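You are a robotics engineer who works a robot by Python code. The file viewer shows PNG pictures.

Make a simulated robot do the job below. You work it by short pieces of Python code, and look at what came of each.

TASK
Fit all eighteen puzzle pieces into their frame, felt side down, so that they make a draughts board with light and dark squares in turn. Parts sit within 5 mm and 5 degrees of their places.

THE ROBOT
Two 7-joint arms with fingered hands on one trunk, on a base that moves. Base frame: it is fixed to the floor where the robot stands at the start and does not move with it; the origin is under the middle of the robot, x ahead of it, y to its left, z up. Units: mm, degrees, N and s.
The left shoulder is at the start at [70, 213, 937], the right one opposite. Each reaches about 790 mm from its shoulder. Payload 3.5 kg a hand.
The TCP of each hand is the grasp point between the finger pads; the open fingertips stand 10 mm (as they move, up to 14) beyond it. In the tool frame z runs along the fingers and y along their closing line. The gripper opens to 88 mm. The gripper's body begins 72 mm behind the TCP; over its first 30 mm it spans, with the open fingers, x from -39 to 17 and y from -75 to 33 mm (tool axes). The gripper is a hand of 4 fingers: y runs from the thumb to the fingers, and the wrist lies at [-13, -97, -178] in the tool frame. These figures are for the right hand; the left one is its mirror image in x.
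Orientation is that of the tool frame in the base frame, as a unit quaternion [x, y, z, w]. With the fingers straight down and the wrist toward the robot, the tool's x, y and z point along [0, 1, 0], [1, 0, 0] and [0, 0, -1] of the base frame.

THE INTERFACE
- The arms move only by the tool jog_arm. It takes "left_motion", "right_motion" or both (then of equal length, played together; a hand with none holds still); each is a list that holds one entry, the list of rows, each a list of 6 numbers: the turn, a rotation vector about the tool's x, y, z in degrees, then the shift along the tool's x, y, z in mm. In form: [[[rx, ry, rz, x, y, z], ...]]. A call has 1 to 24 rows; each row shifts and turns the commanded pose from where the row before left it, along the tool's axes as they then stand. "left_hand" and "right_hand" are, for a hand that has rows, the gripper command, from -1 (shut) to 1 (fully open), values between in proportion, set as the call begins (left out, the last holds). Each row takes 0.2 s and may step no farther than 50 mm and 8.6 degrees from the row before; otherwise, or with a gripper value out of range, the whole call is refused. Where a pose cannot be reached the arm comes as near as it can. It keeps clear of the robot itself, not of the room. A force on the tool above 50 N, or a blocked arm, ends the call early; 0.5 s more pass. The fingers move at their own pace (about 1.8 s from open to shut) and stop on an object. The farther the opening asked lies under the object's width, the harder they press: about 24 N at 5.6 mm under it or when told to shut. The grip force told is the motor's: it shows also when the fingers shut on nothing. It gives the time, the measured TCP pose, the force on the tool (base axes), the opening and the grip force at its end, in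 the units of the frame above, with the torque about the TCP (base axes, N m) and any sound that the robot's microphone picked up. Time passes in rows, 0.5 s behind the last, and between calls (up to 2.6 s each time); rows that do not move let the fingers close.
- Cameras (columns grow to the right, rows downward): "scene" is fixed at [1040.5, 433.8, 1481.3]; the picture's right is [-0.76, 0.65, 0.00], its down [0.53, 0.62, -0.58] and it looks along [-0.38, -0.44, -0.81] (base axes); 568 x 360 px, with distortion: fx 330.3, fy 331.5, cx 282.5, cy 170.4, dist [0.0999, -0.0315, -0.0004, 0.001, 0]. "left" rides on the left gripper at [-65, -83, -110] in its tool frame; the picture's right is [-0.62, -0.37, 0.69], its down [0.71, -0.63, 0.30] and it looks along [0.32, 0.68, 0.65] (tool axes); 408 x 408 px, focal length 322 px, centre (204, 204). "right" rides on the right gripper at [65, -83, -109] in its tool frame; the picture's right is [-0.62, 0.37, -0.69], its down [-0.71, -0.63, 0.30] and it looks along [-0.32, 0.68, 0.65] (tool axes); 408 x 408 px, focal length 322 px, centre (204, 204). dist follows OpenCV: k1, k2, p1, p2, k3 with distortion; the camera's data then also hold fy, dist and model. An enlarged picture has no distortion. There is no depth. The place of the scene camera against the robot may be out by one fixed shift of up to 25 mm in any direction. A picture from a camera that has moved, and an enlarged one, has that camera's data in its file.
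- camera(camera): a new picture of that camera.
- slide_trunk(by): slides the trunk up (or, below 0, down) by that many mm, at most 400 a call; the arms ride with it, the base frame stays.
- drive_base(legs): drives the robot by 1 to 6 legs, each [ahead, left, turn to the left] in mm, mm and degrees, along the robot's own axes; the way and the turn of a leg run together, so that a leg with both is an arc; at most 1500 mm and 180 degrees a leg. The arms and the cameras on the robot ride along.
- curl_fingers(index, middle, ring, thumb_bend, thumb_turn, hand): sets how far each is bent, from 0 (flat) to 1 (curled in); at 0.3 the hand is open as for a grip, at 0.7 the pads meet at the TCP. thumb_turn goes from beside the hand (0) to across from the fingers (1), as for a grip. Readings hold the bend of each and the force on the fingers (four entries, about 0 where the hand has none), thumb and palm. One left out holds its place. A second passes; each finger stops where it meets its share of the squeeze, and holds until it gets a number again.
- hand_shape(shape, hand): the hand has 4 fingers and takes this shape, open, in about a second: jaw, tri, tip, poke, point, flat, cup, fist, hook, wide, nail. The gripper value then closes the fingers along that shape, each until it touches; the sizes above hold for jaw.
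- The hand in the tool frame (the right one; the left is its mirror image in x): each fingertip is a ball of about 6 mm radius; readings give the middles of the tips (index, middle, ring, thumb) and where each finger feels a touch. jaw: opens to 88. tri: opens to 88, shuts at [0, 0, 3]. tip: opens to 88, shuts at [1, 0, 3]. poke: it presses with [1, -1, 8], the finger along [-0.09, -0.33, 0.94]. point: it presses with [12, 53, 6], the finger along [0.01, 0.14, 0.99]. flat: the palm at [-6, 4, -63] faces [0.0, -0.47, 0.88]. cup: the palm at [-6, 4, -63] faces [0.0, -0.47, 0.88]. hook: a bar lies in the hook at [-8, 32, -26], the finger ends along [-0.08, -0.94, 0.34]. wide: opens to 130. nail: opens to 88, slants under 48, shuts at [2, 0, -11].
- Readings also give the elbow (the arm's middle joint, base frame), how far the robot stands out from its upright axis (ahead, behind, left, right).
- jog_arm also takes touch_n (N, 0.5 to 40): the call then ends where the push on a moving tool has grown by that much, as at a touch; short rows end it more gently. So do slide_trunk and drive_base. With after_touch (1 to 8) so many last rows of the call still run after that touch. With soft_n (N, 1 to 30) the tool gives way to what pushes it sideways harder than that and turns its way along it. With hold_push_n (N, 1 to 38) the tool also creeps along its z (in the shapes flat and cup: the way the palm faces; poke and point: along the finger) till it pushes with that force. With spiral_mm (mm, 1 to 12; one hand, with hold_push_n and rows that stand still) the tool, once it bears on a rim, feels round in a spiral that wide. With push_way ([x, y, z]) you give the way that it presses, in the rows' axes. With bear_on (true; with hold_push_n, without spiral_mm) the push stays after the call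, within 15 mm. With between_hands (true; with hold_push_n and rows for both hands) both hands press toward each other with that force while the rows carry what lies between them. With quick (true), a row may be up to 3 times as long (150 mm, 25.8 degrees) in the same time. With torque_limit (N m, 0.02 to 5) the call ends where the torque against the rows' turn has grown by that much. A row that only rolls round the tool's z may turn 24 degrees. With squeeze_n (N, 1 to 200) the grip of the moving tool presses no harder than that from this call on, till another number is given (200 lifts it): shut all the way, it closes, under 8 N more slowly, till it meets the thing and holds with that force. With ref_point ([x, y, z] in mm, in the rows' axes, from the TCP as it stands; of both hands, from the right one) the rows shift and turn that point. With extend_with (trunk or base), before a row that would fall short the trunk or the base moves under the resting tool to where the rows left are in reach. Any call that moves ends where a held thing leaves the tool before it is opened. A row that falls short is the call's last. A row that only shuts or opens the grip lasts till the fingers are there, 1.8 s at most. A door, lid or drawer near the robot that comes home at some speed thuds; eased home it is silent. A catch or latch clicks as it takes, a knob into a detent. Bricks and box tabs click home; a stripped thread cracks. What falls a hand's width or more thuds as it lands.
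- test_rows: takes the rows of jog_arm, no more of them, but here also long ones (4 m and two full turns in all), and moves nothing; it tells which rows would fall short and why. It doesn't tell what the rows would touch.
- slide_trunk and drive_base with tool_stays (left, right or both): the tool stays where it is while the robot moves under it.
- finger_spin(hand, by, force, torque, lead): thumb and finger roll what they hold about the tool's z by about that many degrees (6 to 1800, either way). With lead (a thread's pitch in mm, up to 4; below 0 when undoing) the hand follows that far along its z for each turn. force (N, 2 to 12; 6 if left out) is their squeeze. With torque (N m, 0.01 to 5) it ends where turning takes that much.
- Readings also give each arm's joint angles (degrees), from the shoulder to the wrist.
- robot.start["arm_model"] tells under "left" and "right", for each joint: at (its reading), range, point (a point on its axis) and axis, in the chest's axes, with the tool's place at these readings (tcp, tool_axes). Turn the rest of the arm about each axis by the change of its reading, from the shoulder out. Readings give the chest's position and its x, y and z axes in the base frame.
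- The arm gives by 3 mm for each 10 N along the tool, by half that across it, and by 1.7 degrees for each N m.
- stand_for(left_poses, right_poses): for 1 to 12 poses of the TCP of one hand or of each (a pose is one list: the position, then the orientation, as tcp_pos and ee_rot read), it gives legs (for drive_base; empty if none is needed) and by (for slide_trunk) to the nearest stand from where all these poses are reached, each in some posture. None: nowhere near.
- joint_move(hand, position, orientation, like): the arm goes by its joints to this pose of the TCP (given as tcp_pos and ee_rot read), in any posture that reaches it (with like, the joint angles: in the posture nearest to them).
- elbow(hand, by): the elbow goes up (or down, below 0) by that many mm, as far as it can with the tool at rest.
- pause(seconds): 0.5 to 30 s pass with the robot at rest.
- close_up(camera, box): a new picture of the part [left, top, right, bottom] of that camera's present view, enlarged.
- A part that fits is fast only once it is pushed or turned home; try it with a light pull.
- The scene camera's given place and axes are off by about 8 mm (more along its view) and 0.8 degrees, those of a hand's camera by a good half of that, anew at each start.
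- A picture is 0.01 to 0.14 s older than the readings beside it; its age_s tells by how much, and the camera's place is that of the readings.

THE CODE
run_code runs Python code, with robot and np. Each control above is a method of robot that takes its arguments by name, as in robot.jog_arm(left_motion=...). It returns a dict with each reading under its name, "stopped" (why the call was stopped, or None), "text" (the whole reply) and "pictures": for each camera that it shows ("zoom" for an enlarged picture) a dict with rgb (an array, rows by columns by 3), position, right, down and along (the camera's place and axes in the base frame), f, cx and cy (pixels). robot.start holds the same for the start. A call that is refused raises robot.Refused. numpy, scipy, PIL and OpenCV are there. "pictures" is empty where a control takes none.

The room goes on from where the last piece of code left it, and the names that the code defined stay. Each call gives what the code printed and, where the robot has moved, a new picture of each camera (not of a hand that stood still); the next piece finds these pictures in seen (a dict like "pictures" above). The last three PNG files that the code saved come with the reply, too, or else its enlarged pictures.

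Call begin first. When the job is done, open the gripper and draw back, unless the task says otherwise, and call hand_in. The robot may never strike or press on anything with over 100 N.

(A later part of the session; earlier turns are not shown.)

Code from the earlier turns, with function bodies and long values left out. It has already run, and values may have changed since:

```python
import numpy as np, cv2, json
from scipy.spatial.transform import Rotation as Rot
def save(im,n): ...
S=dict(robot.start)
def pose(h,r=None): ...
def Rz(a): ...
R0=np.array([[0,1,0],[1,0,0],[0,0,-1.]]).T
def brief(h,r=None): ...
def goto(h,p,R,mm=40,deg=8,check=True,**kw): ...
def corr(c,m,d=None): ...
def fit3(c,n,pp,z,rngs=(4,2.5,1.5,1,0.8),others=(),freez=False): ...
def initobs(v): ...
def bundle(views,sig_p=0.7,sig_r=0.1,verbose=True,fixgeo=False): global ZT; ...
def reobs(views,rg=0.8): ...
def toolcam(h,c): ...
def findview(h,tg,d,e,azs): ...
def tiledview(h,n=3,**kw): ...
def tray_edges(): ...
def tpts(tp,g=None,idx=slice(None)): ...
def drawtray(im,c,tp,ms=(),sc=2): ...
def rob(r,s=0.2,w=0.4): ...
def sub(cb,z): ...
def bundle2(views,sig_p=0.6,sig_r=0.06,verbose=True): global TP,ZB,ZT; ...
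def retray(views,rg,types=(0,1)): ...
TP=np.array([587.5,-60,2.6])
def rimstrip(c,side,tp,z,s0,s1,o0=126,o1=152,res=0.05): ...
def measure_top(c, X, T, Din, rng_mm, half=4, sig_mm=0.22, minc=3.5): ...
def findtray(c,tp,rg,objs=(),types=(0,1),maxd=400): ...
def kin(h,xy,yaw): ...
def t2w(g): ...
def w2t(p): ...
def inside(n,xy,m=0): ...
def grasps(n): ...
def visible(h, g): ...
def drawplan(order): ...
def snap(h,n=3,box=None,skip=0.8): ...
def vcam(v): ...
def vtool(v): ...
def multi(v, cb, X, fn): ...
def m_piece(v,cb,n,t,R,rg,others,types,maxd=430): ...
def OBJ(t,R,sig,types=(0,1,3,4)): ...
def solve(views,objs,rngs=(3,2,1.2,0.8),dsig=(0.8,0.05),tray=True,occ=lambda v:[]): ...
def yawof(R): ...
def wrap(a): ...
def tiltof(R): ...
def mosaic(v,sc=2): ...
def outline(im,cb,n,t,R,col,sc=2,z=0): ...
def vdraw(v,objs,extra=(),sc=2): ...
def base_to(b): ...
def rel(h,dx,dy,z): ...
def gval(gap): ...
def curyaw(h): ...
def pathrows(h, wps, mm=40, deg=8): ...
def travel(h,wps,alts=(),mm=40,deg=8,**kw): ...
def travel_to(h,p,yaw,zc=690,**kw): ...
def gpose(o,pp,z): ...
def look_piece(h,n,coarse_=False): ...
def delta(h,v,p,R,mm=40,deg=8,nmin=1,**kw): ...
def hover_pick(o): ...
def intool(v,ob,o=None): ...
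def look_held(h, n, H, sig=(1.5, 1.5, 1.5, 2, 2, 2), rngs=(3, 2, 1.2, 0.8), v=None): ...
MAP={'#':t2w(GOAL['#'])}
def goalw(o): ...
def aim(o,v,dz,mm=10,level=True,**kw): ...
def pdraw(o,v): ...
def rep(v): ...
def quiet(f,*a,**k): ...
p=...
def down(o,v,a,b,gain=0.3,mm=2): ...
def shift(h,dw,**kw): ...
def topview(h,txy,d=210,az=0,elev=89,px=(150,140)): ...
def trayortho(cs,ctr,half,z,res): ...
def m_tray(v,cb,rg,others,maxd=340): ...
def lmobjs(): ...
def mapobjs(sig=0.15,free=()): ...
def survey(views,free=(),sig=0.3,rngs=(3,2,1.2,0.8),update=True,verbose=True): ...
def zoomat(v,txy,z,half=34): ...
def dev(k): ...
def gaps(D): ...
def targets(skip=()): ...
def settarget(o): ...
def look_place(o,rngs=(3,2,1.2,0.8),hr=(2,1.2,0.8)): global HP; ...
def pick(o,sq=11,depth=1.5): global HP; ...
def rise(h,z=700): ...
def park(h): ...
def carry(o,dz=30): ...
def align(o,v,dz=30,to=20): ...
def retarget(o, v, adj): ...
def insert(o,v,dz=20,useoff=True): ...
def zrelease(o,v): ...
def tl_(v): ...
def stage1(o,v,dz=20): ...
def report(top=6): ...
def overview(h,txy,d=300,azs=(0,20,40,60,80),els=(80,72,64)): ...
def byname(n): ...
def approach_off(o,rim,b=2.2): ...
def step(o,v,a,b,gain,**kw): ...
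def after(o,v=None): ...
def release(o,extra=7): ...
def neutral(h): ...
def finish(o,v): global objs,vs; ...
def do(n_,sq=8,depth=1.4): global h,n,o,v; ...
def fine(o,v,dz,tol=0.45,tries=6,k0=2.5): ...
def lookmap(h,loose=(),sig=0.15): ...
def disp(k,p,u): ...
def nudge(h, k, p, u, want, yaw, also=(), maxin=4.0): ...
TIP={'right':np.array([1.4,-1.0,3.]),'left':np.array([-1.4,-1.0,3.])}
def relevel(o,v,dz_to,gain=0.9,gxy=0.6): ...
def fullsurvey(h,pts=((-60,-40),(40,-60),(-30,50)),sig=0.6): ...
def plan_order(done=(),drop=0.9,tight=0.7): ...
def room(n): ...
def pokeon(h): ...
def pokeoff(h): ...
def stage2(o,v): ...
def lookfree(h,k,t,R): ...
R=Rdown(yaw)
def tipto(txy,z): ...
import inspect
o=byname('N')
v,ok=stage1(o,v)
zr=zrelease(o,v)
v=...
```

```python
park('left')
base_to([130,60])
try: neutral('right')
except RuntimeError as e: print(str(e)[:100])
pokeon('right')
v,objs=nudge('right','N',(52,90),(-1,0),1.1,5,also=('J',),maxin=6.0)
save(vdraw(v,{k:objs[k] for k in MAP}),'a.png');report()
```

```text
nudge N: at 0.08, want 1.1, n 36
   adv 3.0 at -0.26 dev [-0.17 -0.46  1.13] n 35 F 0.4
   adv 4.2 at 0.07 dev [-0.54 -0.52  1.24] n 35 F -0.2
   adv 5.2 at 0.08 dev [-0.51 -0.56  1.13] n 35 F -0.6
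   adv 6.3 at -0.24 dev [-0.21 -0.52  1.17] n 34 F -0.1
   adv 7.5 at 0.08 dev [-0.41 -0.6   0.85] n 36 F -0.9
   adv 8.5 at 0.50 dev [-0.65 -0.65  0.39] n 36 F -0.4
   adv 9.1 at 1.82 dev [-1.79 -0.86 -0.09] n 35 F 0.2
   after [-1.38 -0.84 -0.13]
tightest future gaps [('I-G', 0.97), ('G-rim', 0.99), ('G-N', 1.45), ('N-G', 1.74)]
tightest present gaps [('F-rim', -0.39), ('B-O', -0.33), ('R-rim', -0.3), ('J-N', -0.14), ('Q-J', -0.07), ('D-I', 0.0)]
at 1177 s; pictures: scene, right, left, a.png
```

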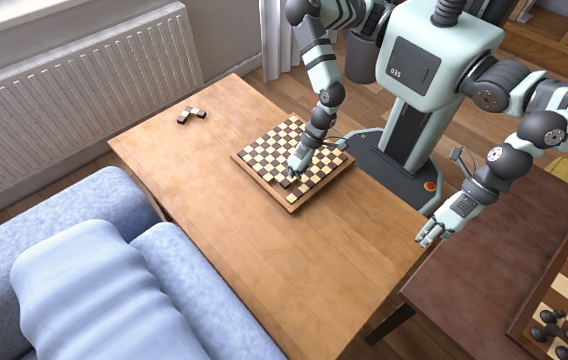

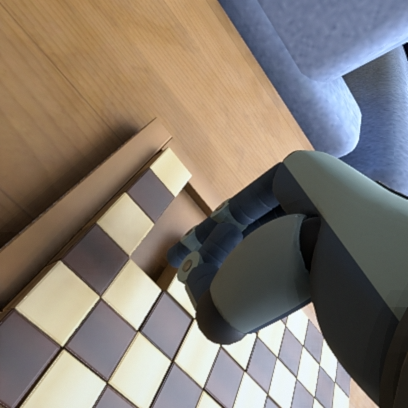

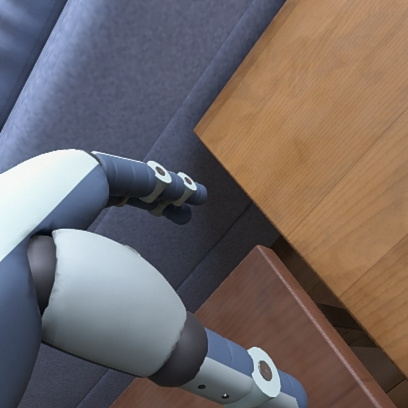

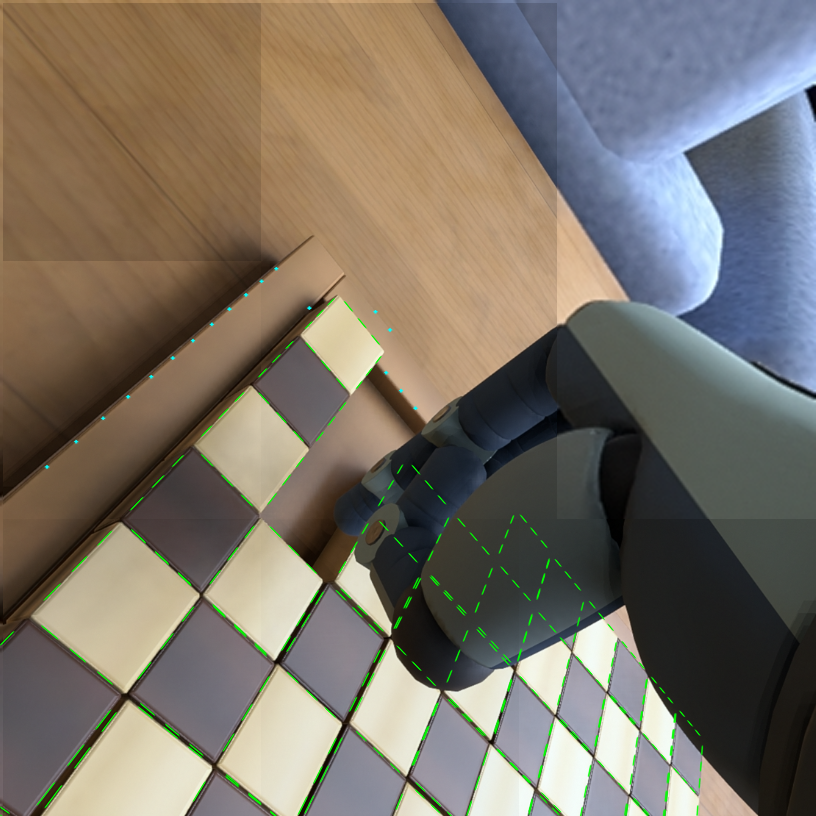

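```python
v,objs=nudge('right','I',(104,50),(-1,0),1.1,5,also=('K',),maxin=4.5)
pokeoff('right')
vs=[x for x in [overview('right',(80,75),d=240,azs=(20,0,40)),overview('right',(80,75),d=240,azs=(60,70,50,40))] if x]
objs=survey(vs,sig=0.5);report();room('G')
save(np.hstack([vdraw(x,{k:objs[k] for k in MAP}) for x in vs[:2]]),'a.png')
```

```text
nudge I: at 0.27, want 1.1, n 21
   adv 3.0 at 0.38 dev [-0.37 -2.34  0.05] n 20 F -0.1
   adv 3.7 at 0.31 dev [-0.3  -2.46  0.05] n 20 F 0.5
   adv 4.5 at 0.31 dev [-0.32 -2.49 -0.03] n 20 F -0.1
   adv 5.3 at 0.53 dev [-0.51 -2.64  0.12] n 19 F 0.2
   adv 5.9 at 0.23 dev [-0.23 -2.54  0.03] n 19 F -0.8
   adv 6.8 at 0.21 dev [-0.2  -2.52  0.06] n 19 F -0.6
   adv 7.7 at 0.26 dev [-0.26 -2.44  0.01] n 19 F 0.3
   adv 8.5 at 0.29 dev [-0.28 -2.31  0.05] n 18 F 0.1
   adv 9.3 at 0.64 dev [-0.61 -2.36  0.2 ] n 18 F 0.0
   adv 9.9 at 0.86 dev [-0.83 -2.4   0.14] n 18 F -0.3
   after [-0.9  -2.3   0.16]
  H: dx -0.91 dy -0.59 dyaw 0.40 dz 0.00 tilt 0.0 sd 0.27 0.50 n 1/1
  F: dx -0.43 dy -0.63 dyaw -0.25 dz -0.00 tilt 0.0 sd 0.19 0.26 n 6/6
  O: dx -0.66 dy -0.85 dyaw 0.74 dz -0.00 tilt 0.0 sd 0.16 0.21 n 12/12
  P: dx -0.15 dy -0.16 dyaw 0.38 dz -0.00 tilt 0.0 sd 0.26 0.19 n 12/12
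  C: dx -0.32 dy -0.73 dyaw -0.51 dz 0.00 tilt 0.0 sd 0.15 0.17 n 16/17
  M: dx -0.63 dy -0.67 dyaw 0.17 dz 0.00 tilt 0.0 sd 0.15 0.16 n 20/20
  D: dx -1.01 dy -1.52 dyaw 0.03 dz -0.00 tilt 0.0 sd 0.12 0.15 n 41/45
  K: dx -0.46 dy -1.79 dyaw -0.57 dz 0.00 tilt 0.0 sd 0.13 0.15 n 24/24
  J: dx -0.66 dy -1.13 dyaw -0.52 dz 0.00 tilt 0.0 sd 0.23 0.16 n 14/14
  I: dx -1.00 dy -2.36 dyaw 0.16 dz 0.01 tilt 0.0 sd 0.11 0.12 n 59/63
  N: dx -1.38 dy -0.91 dyaw -0.09 dz 0.00 tilt 0.0 sd 0.12 0.12 n 79/85
  tray (83, 0.15) lm {} [array([ 0.1,  0.2, -0.8]), array([-0. , -0.5,  0.2])]
tightest future gaps [('I-G', 1.3), ('G-rim', 1.31), ('N-G', 1.56), ('G-N', 1.57)]
tightest present gaps [('F-rim', -0.39), ('B-O', -0.32), ('R-rim', -0.3), ('H-K', -0.2), ('O-C', -0.1), ('Q-J', -0.04)]
G best offset [ 0.48 -1.6   0.04] min 1.58 {('N', 0, 1): 1.58, ('rim', 1, 0): 0.13, ('I', 0, -1): 1.67, ('I', -1, 0): 2.49, ('N', -1, 0): 2.85}
at 1197 s; pictures: scene, right, a.png
```

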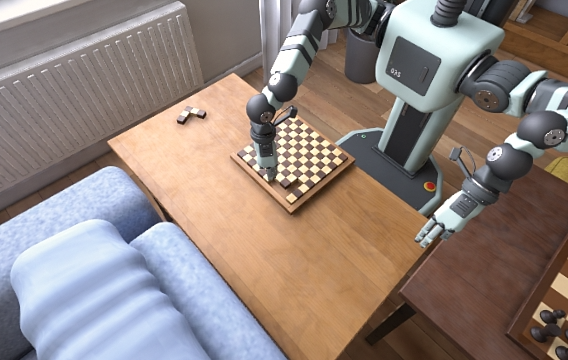

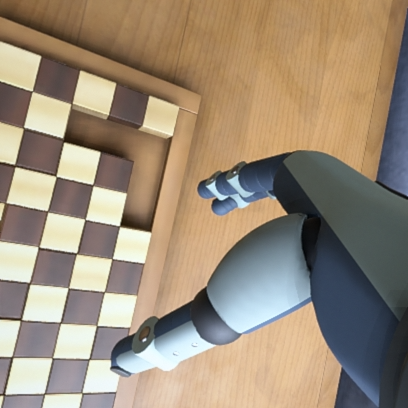

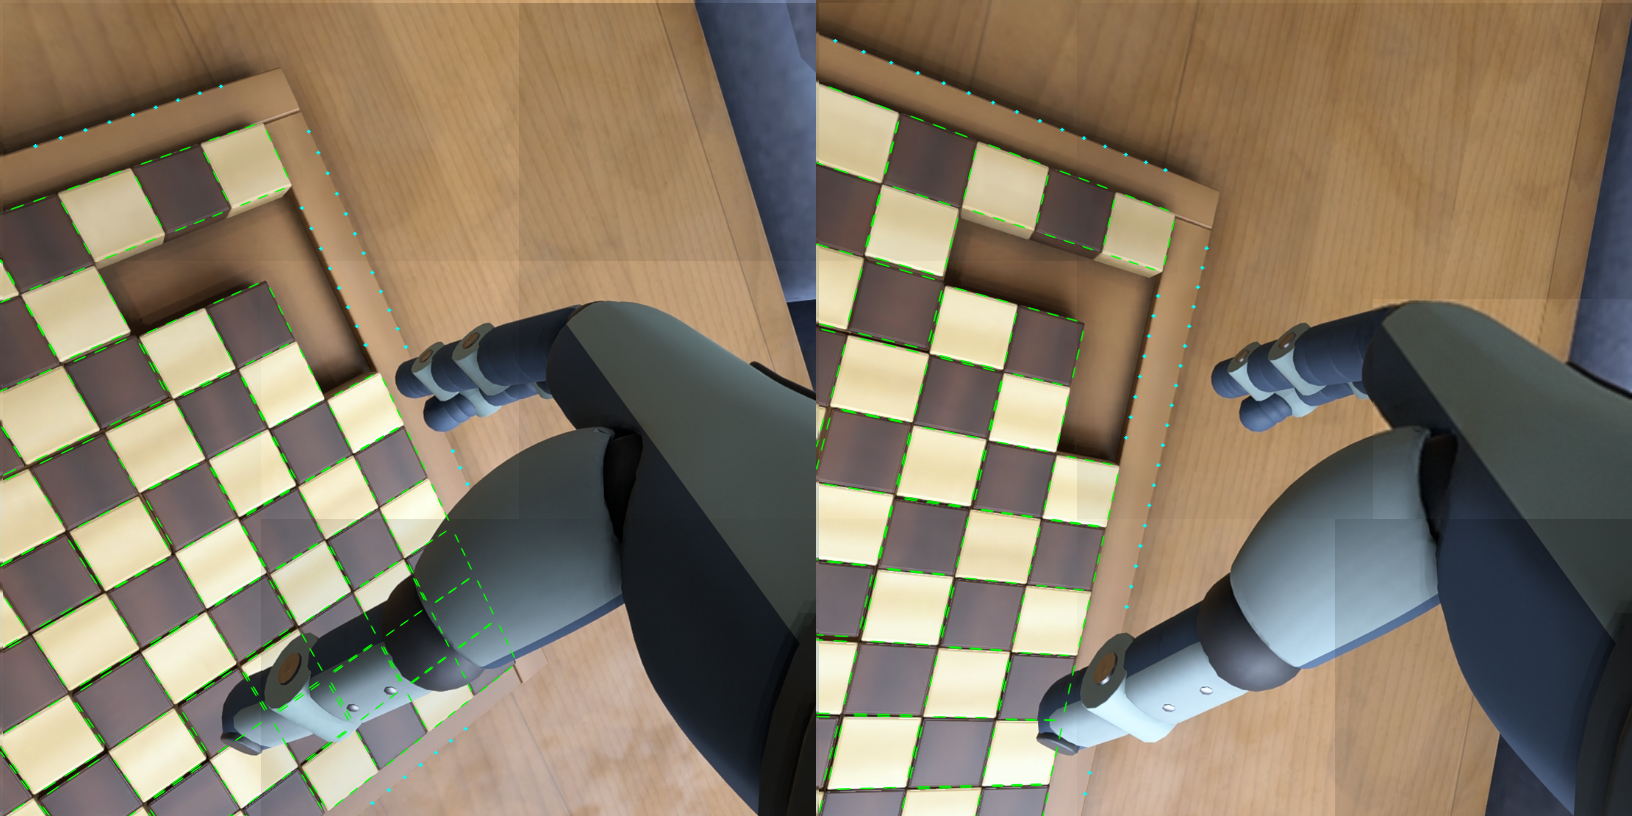

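```python
o=byname('G');h,n=o['h'],o['n']
try: neutral(h)
except RuntimeError as e: print(str(e)[:100])
pick(o,sq=8,depth=1.3)
```

```text
G seen [ 738.3 -452.3   29.5] 587.6 was [ 738.9 -452.9   29.3] n 36 35 0.1
 before [-0.28 -0.9  -1.49] gripped [-0.32 -1.41 -1.32] [ 0.23  0.24 -1.73] lifted [-0.23 -1.5  -0.94] [ 0.83  0.93 -1.28] 29 30 [4.8, 3.0, 0.1, 0.1, 7.8, 0.0] 18.5
at 1212 s; pictures: scene, right, left, a.png
```

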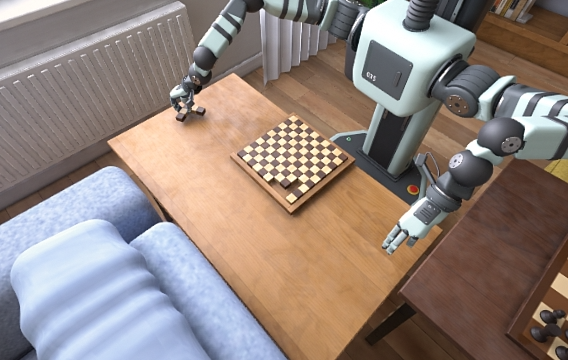

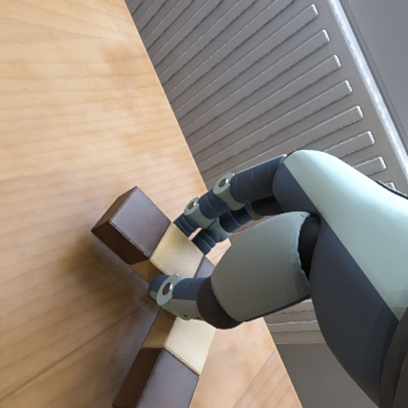

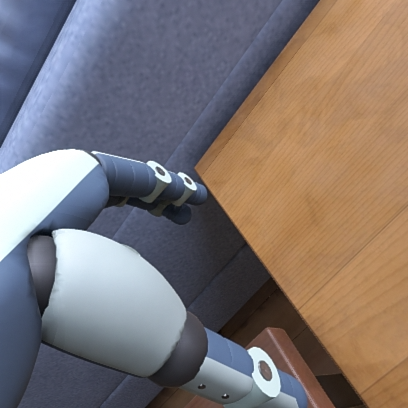

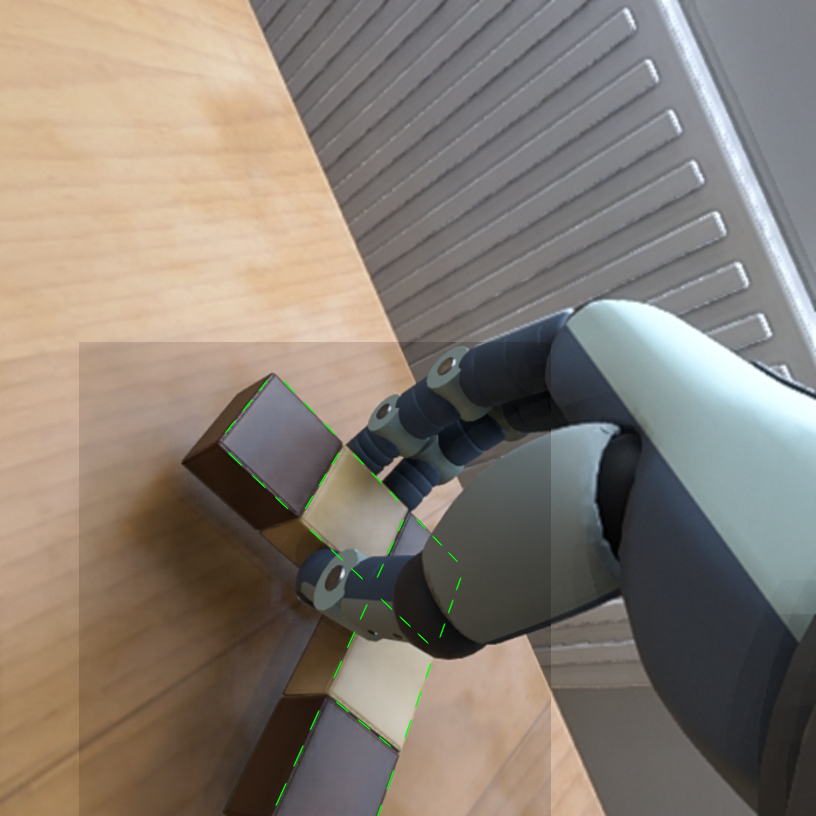

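```python
v=carry(o);v=align(o,v);print(o['adj'],zrelease(o,v))
save(pdraw(o,v),'a.png')
```

```text
G target [-0.77 -1.63  0.13] min gap to placed (1.3, 'I') min gap left 1.3
right p=[675.3  32.6 628. ] yaw=91.6 tilt=0.3 F=[-0.1, -0.6, -1.2] gap=19.7 grip=7.6 q=[116  26  46 107  15 -19 -94] stop=None
 xy -0.33 -0.43 z 29.0 yaw -0.65 tilt -0.1  2.3 w 1.23|held 40/44|d [ 0.5  0.2 -1.3] sd 0.18 tray 13 pcs 56/57 lm 0 F [-0.1, -0.6, -1.2]
 xy -0.04 -0.38 z 19.0 yaw -0.12 tilt  0.4  0.7 w 0.34|held 39/44|d [ 0.8 -0.9 -0.4] sd 0.18 tray 15 pcs 54/54 lm 0 F [0.0, -0.3, -0.1]
 xy  0.69  0.07 z 20.2 yaw  0.77 tilt -0.2 -0.5 w 1.28|held 40/42|d [ 1.  -0.   0.4] sd 0.18 tray 15 pcs 58/58 lm 0 F [0.8, -0.7, 0.2]
 xy  0.61  0.10 z 20.1 yaw  0.76 tilt -0.2 -0.6 w 1.21|held 41/43|d [ 1.  -0.   0.5] sd 0.18 tray 15 pcs 58/58 lm 0 F [-0.7, -0.2, 0.0]
[-0.76883514 -1.63181779  0.12779369] 11.77564105583839
at 1223 s; pictures: scene, right, left, a.png
```

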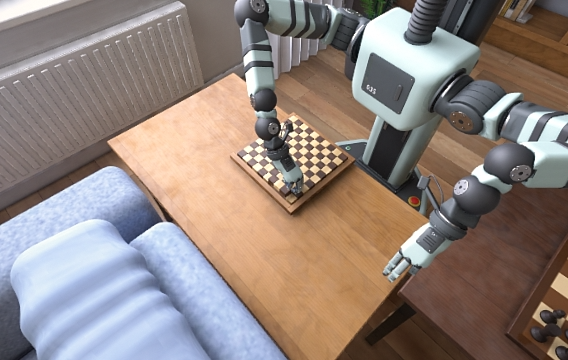

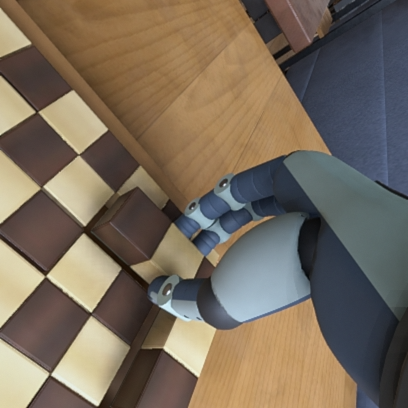

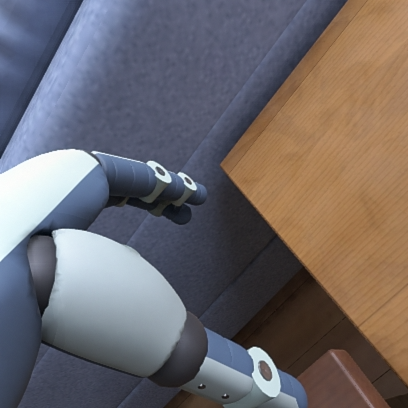

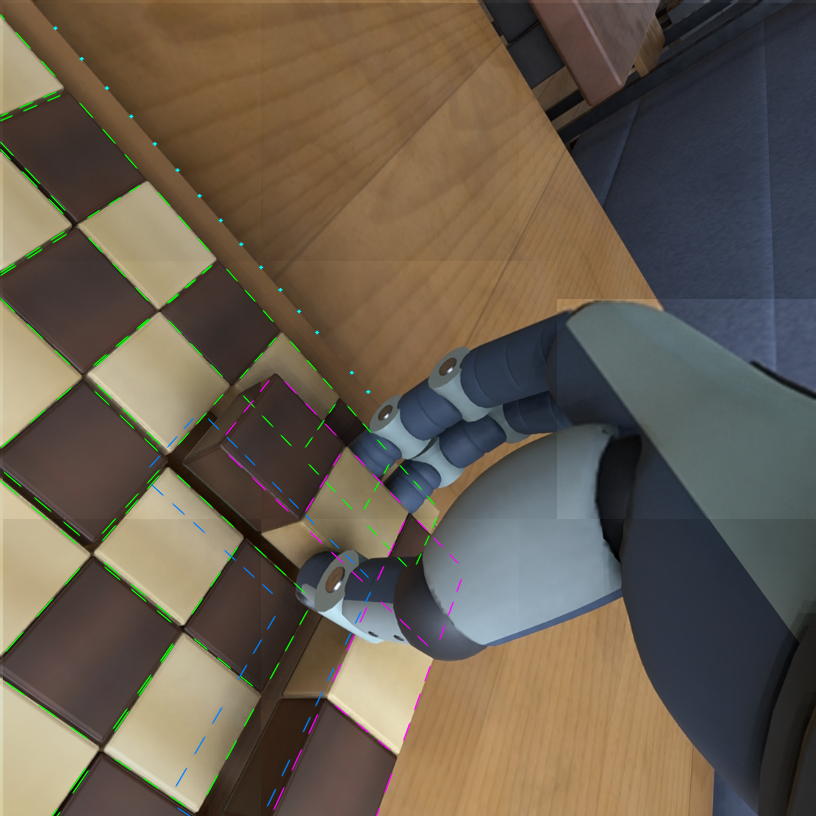

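```python
o['tgt']=np.array([-1.1,-1.63,0.1])
v,ok=stage1(o,v);print(ok,o['dz'],o['adj'])
if ok:
    zr=zrelease(o,v)
    v=retarget(o,v,o['tgt'].copy())
    if zr<o['dz']-0.5: v=down(o,v,o['dz'],zr,gain=0.25);o['dz']=zr;print('bad',v['bad'])
    v=fine(o,v,o['dz'],tol=0.45,tries=5)
save(pdraw(o,v),'a.png')
```

```text
stage 1 offset [ 1.24 -0.01 -0.  ] gap 1.59 release at 11.8
 xy  0.35  0.87 z 19.4 yaw  0.90 tilt -0.3 -0.7 w 1.06|held 41/43|d [ 0.1 -1.  -0.2] sd 0.18 tray 14 pcs 55/57 lm 0 F [0.3, 0.2, -1.2]
 xy  0.18  0.25 z 19.5 yaw  0.33 tilt -0.1 -0.1 w 0.41|held 41/43|d [ 0.4  0.5 -0.5] sd 0.18 tray 14 pcs 53/56 lm 0 F [0.6, -0.1, -0.1]
 xy -0.50  0.64 z 12.9 yaw  0.59 tilt  0.0 -0.0 w 0.82|held 42/43|d [ 0.1 -0.7  0.6] sd 0.18 tray 13 pcs 47/47 lm 0 F [-0.8, 0.0, -1.4]
True 12.5 [ 0.1393017  -1.63710356  0.09588357]
 xy -0.48  0.60 z 12.8 yaw  0.39 tilt  0.1 -0.1 w 0.72|held 39/42|d [ 1.4 -1.3 -0.2] sd 0.18 tray 13 pcs 47/47 lm 0 F [-0.2, 0.7, -0.3]
 xy -0.63  0.30 z 11.9 yaw -0.02 tilt  0.5 -0.3 w 0.57|held 36/41|d [1.  0.  0.3] sd 0.18 tray 13 pcs 48/48 lm 0 F [0.6, 0.4, -0.3]
bad False
 xy -0.65  0.29 z 11.8 yaw -0.08 tilt  0.6 -0.4 w 0.61|held 35/40|d [ 1.1 -0.   0.2] sd 0.18 tray 13 pcs 48/48 lm 0 F [-0.3, 0.1, -0.8]
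 xy -0.61  0.10 z 12.1 yaw -0.13 tilt  0.6 -0.4 w 0.60|held 35/40|d [ 1.1 -0.   0.2] sd 0.18 tray 14 pcs 48/48 lm 0 F [-0.2, -1.2, -0.8]
 xy -0.49 -0.17 z 11.5 yaw -0.17 tilt  0.5 -0.4 w 0.52|held 33/37|d [ 1.  -0.   0.2] sd 0.18 tray 13 pcs 48/48 lm 0 F [0.0, 0.4, -0.2]
at 1228 s; pictures: scene, right, a.png
```

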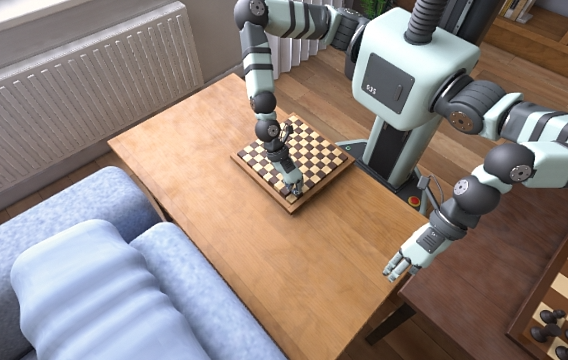

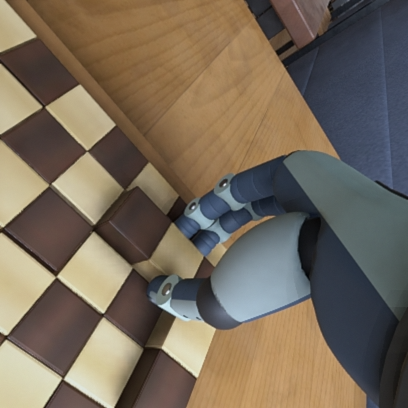

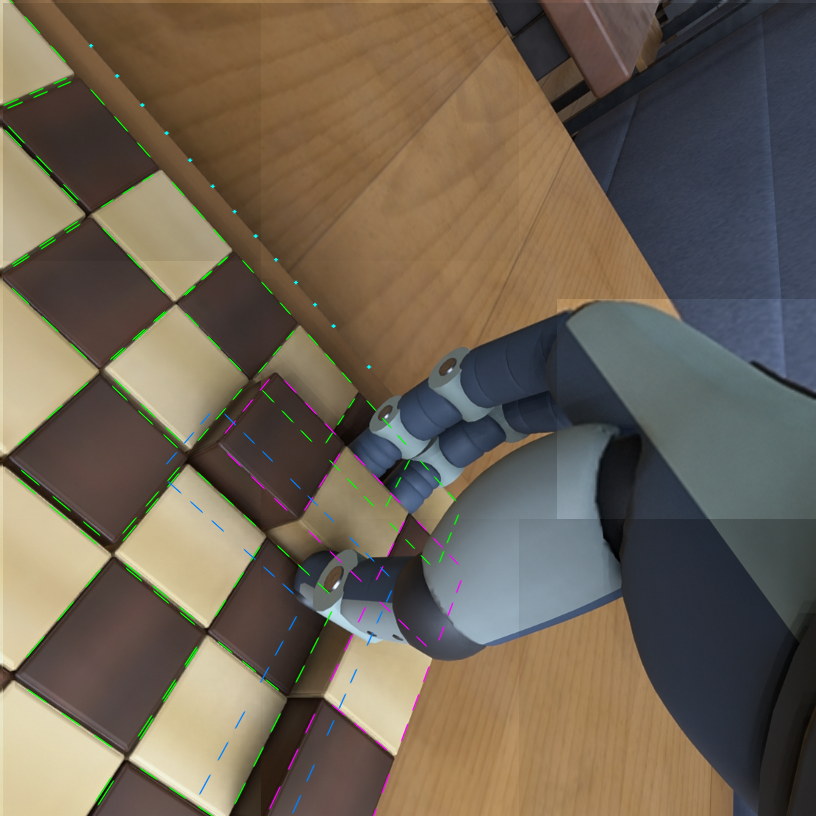

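```python
release(o);vs,objs=after(o,v)
```

```text
released right p=[674.   34.2 611.2] yaw=91.7 tilt=1.7 F=[-0.1, -0.5, 0.1] gap=30.3 grip=0.1 q=[114  25  44 108  13 -16 -96] stop=None
  tray (57, 0.11) lm {} [array([-0.1,  0.1,  0.3]), array([ 0.4,  0.8, -0.6])]
  G height 0.06 tilt 0.6 n 26/31 FLAT=True
  D: dx -1.50 dy -2.15 dyaw 0.02 dz 0.00 tilt 0.0 sd 0.20 0.28 n 8/8
  K: dx -0.56 dy -1.86 dyaw -0.56 dz -0.00 tilt 0.0 sd 0.20 0.28 n 10/10
  Q: dx -0.13 dy -1.13 dyaw 0.12 dz 0.00 tilt 0.0 sd 0.50 0.26 n 3/3
  J: dx -0.74 dy -0.96 dyaw -0.44 dz 0.00 tilt 0.0 sd 0.18 0.14 n 29/29
  I: dx -1.21 dy -2.68 dyaw 0.02 dz -0.00 tilt 0.0 sd 0.15 0.16 n 24/24
  N: dx -1.33 dy -0.62 dyaw 0.13 dz -0.00 tilt 0.0 sd 0.15 0.13 n 54/54
  G: dx -1.18 dy -1.85 dyaw 0.39 dz 0.00 tilt 0.0 sd 0.15 0.17 n 30/31
  tray (57, 0.11) lm {} [array([-0.1,  0.1,  0.3]), array([ 0.4,  0.8, -0.6])]
tightest future gaps []
tightest present gaps [('F-rim', -0.39), ('B-O', -0.32), ('R-rim', -0.3), ('H-K', -0.28), ('D-I', -0.15), ('O-C', -0.1)]
  landed minus target [-0.08 -0.22  0.29]
at 1237 s; pictures: scene, right, b.png
```

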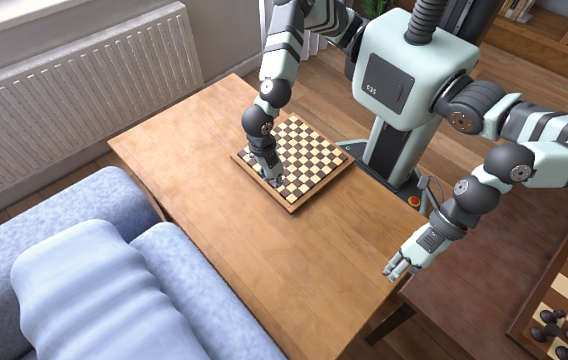

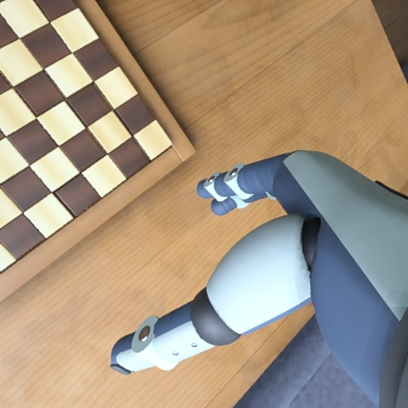

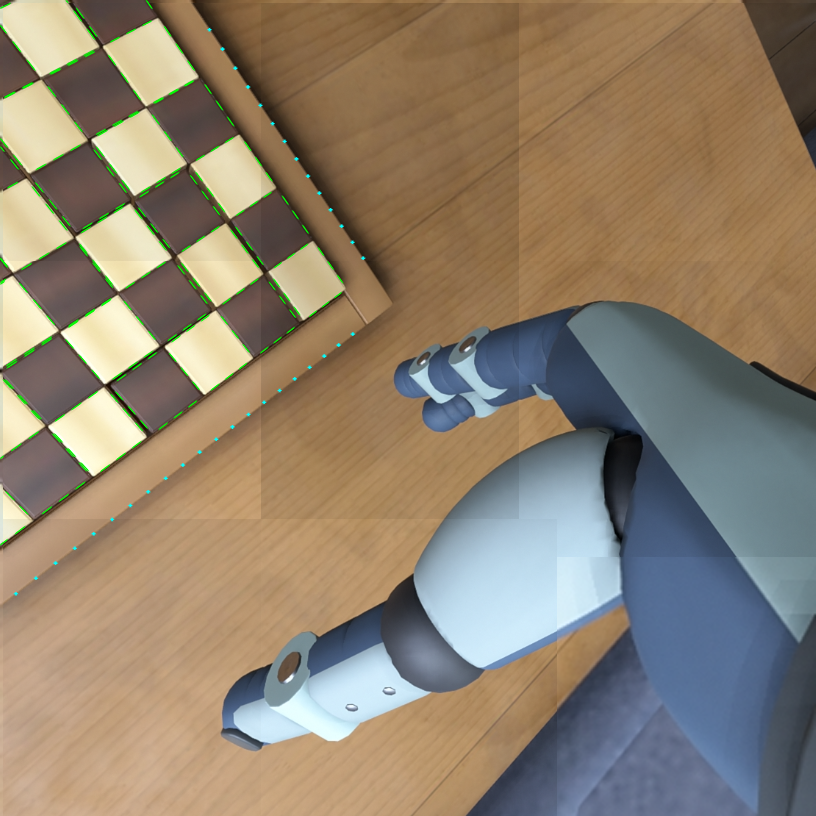

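```python
rise('right',700);base_to([120,0])
vs=[x for x in[overview('right',p,d=290,azs=a) for p,a in zip(((-60,-50),(55,-60),(-55,60),(60,60)),[(20,0,40),(40,20,60),(70,50,30),(40,20,60)])] if x]
print(len(vs))
objs=survey(vs,sig=0.6,verbose=False)
objs=survey(vs,[k for k in MAP if k!='#'],update=False,rngs=(2,1.2,0.8))
save(np.vstack([np.hstack([vdraw(x,{}) for x in vs[:2]]),np.hstack([vdraw(x,{}) for x in vs[-2:]])]),'a.png')
import re
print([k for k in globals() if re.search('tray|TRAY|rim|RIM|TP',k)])
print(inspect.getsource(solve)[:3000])
```

```text
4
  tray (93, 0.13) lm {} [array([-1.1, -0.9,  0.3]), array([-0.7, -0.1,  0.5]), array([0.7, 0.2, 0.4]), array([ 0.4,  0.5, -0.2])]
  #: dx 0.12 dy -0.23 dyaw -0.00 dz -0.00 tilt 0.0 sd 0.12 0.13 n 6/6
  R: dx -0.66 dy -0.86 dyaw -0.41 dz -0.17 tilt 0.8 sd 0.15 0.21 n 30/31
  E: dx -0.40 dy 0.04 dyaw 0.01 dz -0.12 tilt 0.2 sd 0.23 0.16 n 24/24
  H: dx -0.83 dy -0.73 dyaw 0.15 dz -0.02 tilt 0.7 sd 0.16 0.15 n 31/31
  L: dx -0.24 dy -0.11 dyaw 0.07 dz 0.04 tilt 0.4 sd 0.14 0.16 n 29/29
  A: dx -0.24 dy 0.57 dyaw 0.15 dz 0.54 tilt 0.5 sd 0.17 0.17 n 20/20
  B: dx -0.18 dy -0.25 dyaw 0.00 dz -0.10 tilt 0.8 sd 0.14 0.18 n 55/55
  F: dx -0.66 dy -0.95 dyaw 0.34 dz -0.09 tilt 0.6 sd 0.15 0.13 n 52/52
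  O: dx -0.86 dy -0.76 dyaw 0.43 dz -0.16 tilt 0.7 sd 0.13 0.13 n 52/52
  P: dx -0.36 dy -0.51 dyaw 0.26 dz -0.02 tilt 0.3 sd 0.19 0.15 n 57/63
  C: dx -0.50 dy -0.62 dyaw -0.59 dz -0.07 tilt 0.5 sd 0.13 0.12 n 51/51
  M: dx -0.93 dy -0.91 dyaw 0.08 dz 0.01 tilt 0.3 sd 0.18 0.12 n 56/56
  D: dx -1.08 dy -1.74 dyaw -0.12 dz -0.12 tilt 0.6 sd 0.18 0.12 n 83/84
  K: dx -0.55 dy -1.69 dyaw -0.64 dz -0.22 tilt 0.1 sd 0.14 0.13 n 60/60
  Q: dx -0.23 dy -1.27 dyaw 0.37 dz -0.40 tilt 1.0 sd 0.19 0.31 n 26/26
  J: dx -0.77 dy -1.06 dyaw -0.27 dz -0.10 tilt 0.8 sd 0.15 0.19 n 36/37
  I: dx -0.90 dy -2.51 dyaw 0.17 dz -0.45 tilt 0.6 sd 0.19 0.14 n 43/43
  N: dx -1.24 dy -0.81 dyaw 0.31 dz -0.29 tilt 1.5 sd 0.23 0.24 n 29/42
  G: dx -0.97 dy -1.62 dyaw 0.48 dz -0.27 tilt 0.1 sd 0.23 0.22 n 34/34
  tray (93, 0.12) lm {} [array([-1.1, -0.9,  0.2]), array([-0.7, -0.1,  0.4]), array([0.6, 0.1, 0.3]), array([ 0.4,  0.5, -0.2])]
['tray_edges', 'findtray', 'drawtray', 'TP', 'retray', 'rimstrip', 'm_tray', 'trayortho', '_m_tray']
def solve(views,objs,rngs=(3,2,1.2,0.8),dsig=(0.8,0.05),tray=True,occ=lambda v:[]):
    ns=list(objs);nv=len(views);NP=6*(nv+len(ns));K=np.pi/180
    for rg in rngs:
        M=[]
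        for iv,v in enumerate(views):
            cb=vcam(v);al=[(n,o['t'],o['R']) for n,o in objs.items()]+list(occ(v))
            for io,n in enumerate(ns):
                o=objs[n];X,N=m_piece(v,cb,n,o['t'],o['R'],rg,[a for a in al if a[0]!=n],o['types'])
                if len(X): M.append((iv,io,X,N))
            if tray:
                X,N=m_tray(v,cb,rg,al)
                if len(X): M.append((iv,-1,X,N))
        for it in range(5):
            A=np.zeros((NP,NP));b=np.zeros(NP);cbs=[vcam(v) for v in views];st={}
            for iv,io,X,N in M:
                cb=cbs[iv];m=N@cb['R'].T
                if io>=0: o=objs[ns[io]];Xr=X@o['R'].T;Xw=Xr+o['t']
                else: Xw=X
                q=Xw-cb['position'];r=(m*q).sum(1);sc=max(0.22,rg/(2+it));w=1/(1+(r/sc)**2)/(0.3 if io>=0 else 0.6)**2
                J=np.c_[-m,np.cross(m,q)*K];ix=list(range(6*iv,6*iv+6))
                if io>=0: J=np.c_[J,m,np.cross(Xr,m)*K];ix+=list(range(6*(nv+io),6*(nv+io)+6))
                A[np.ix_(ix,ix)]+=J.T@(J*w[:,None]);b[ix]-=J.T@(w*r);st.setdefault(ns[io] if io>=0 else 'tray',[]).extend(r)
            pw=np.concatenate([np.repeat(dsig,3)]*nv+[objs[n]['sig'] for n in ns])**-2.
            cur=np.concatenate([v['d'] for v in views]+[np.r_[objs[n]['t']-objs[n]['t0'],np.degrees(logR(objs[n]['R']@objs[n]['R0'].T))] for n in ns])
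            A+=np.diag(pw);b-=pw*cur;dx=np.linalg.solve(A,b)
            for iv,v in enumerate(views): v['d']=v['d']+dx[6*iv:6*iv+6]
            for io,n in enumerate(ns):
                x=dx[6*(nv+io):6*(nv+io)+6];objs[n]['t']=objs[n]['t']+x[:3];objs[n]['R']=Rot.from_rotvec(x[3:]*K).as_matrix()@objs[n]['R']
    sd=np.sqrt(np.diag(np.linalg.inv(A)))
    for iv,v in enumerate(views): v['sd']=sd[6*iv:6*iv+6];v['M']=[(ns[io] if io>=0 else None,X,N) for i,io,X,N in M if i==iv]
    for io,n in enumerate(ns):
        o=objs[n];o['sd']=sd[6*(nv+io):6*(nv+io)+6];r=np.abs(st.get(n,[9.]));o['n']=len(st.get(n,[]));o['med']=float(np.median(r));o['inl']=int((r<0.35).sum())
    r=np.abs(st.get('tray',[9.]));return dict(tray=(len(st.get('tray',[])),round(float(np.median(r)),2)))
at 1257 s; pictures: scene, right, left, a.png
```

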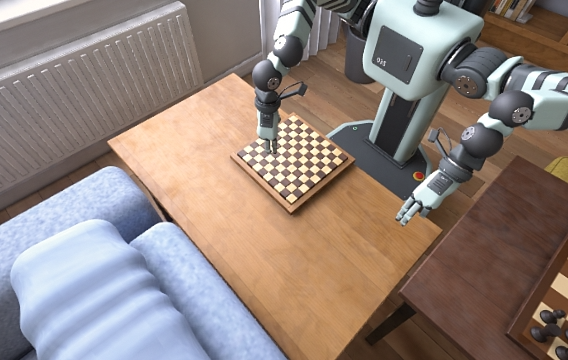

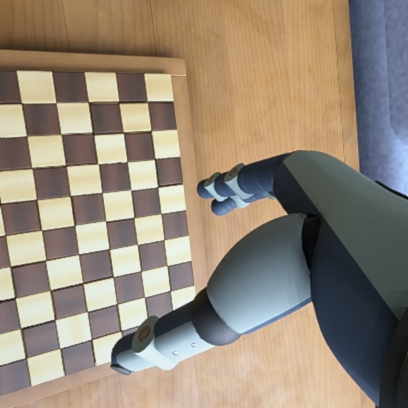

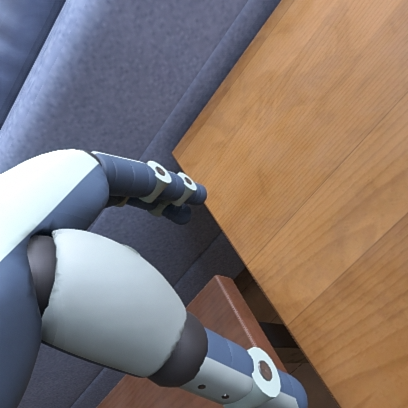

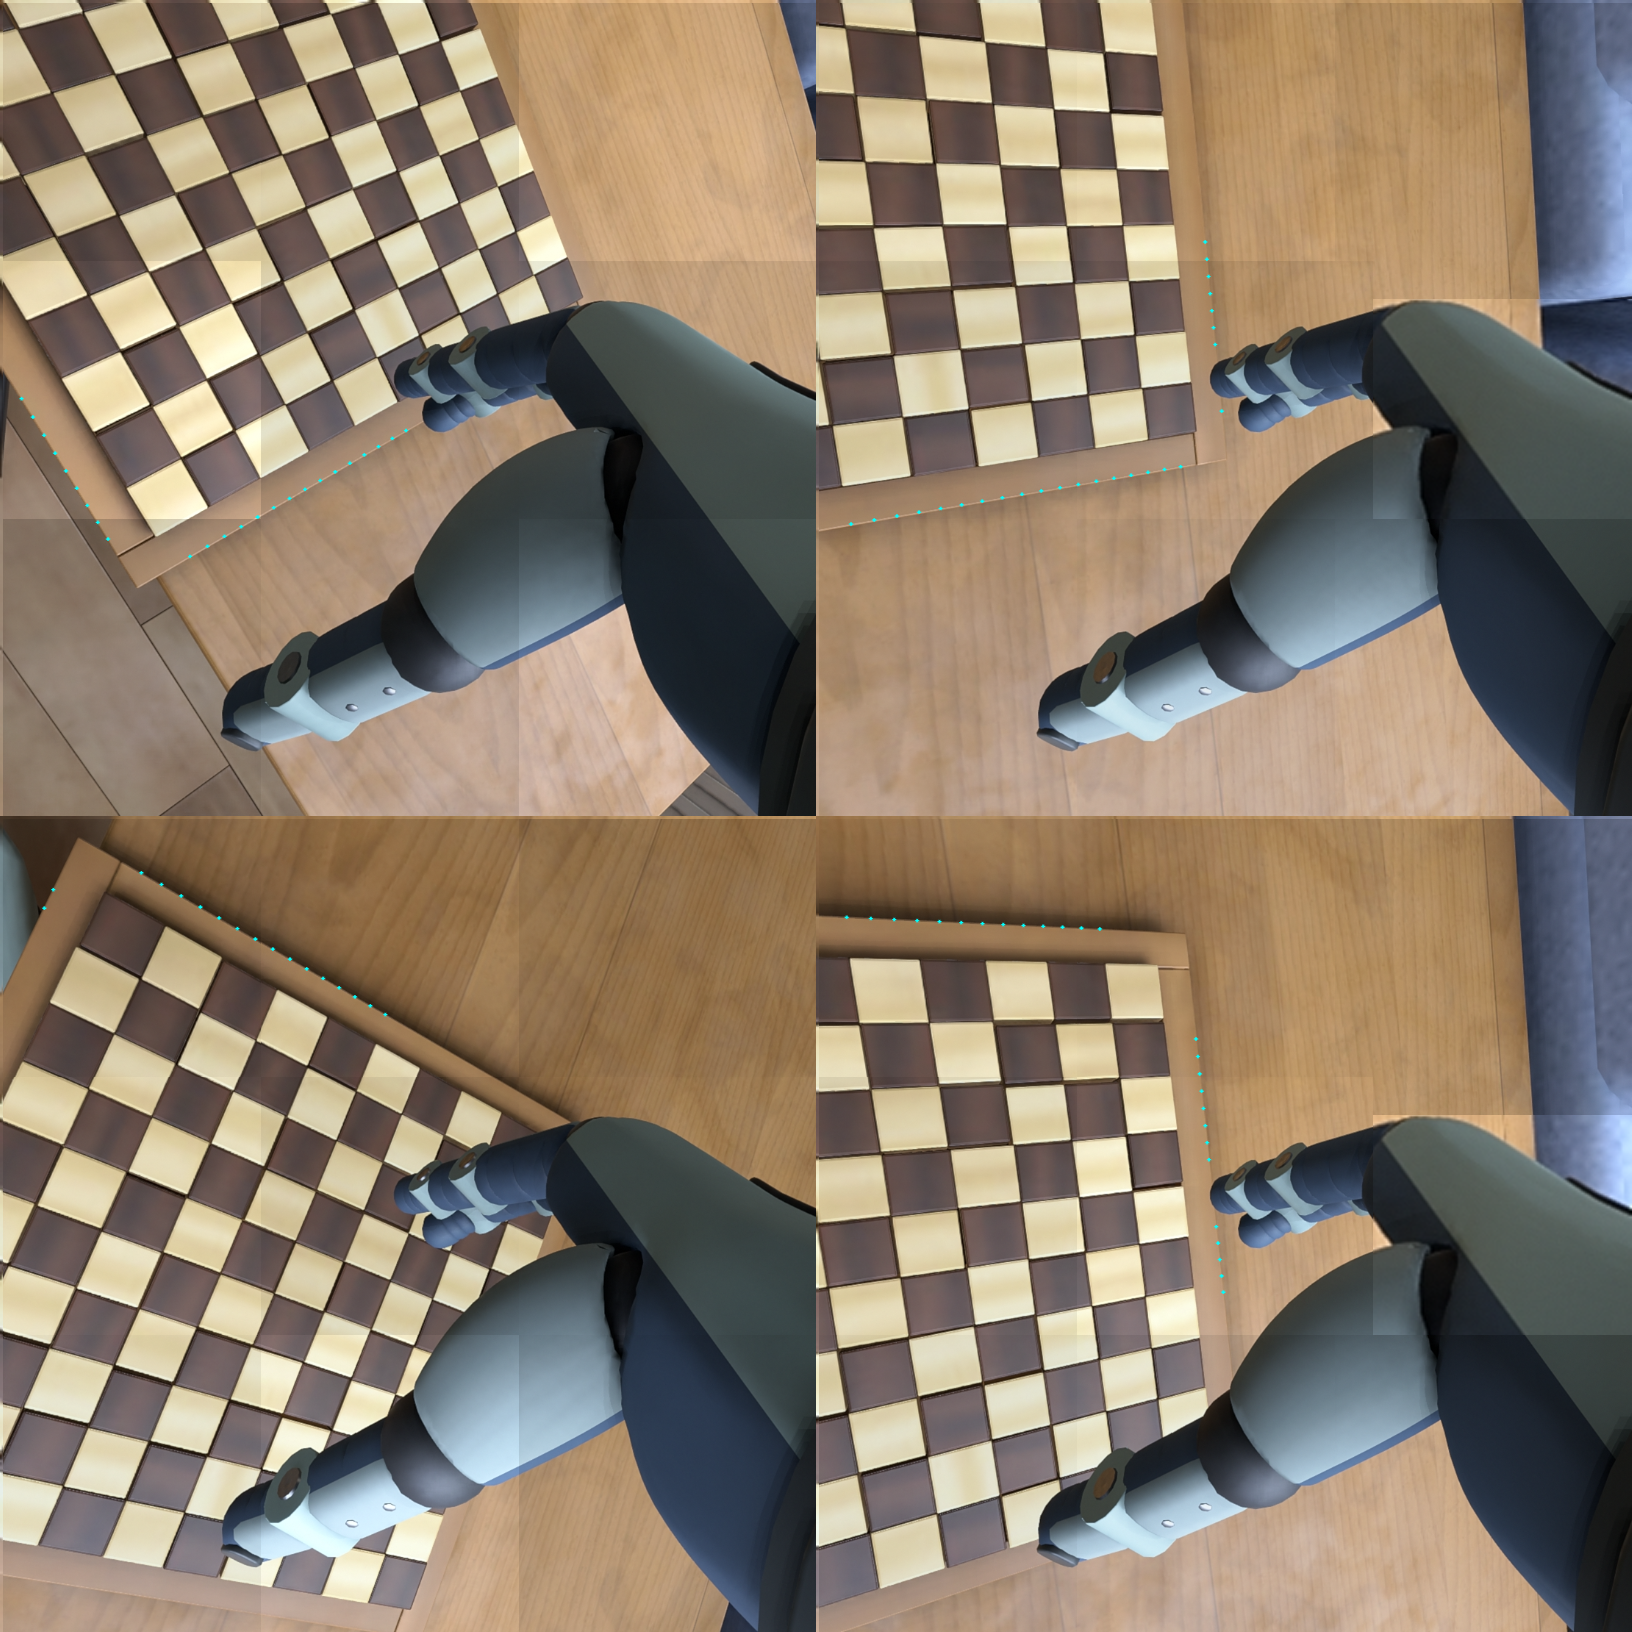

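```python
X=tpts(np.zeros(3));print(X.min(0),X.max(0));OUT=-X[:,0].min()
rise('right',720);base_to([20,60])
pokeon('right')
Rp=Rz(TP[2])@Rot.from_euler('y',-20,degrees=True).as_matrix()@R0
print('tool z',Rp[:,2],'finger',Rp@np.array([-.09,-.33,.94]))
def ptcp(x,z): return np.r_[t2w(np.r_[x,0,0])[:2],z]-Rp@TIP['right']
r=goto('right',ptcp(-OUT-25,690),Rp,mm=30,deg=6)
r=goto('right',ptcp(-OUT-25,610),Rp,mm=15)
print(brief('right'));print(S['right_fingertips'])
p,R=pose('right');print([np.round(p+R@np.array(t),1) for t in S['right_fingertips']])
```

```text
[-147.27715575 -147.27715575  583.73069647] [147.27715575 147.27715575 591.65849871]
tool z [ 0.34162148  0.01650877 -0.93969262] finger [ 0.01573124 -0.08934482 -0.99617771]
Traceback (most recent call last):
  File "code121", line 8, in <module>
    r=goto('right',ptcp(-OUT-25,690),Rp,mm=30,deg=6)
  File "code10", line 14, in goto
    if 'every row is in reach' not in t['text']: raise RuntimeError(t['text'])
                                                 ^^^^^^^^^^^^^^^^^^^^^^^^^^^^^
RuntimeError: right hand would fall short: row 7, 8 (row 7: joint 4 at its end (1 is at the shoulder); short by 13.0 mm and 4.0 degrees; the last pose is in reach with the trunk moved by 100.0 mm; with extend_with the robot looks for a place from which the rows are in reach)
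right fingertips at the last pose, as now bent (base frame): [[415.0, -68.0, 691.0], [397.0, -78.0, 730.0], [393.0, -92.0, 734.0], [399.0, -66.0, 724.0]]
at 1264 s; pictures: scene, right, left
```

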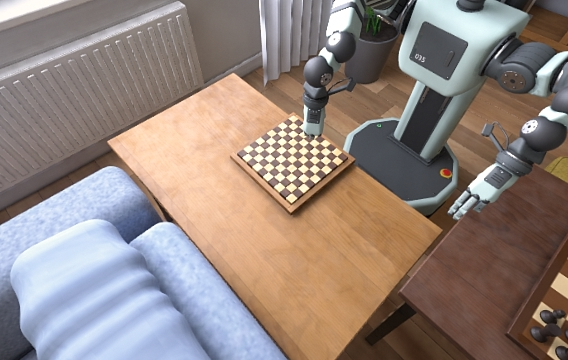

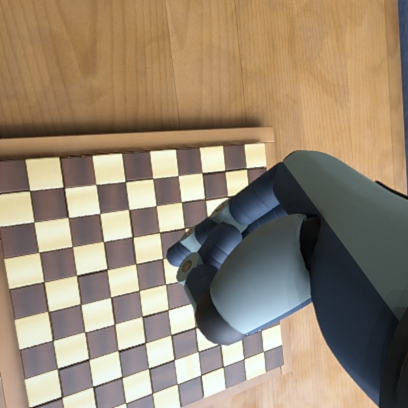

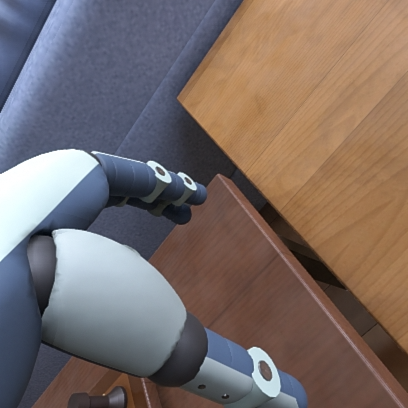

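```python
base_to([-20,70])
r=goto('right',ptcp(-OUT-25,660),Rp,mm=25,deg=6)
r=goto('right',ptcp(-OUT-22,584),Rp,mm=8,touch_n=3)
print(brief('right'))
p,R=pose('right');print([np.round(p+R@np.array(t),1) for t in S['right_fingertips']])
z=robot.close_up(camera='scene',box=[270,80,390,170])
from PIL import Image
Image.fromarray(z['pictures']['zoom']['rgb']).save('a.png')
```

```text
right p=[418.6 -69.3 585.6] yaw=2.4 tilt=20.0 F=[0.9, -0.5, -0.5] gap=0.0 grip=0.1 q=[111 -11  23 134  74  66  65] stop=None
[array([420.9, -66.9, 583.3]), array([402.2, -77. , 622.4]), array([398.3, -90.8, 626.5]), array([403.7, -65. , 616.1])]
at 1272 s; pictures: scene, right, left, a.png
```

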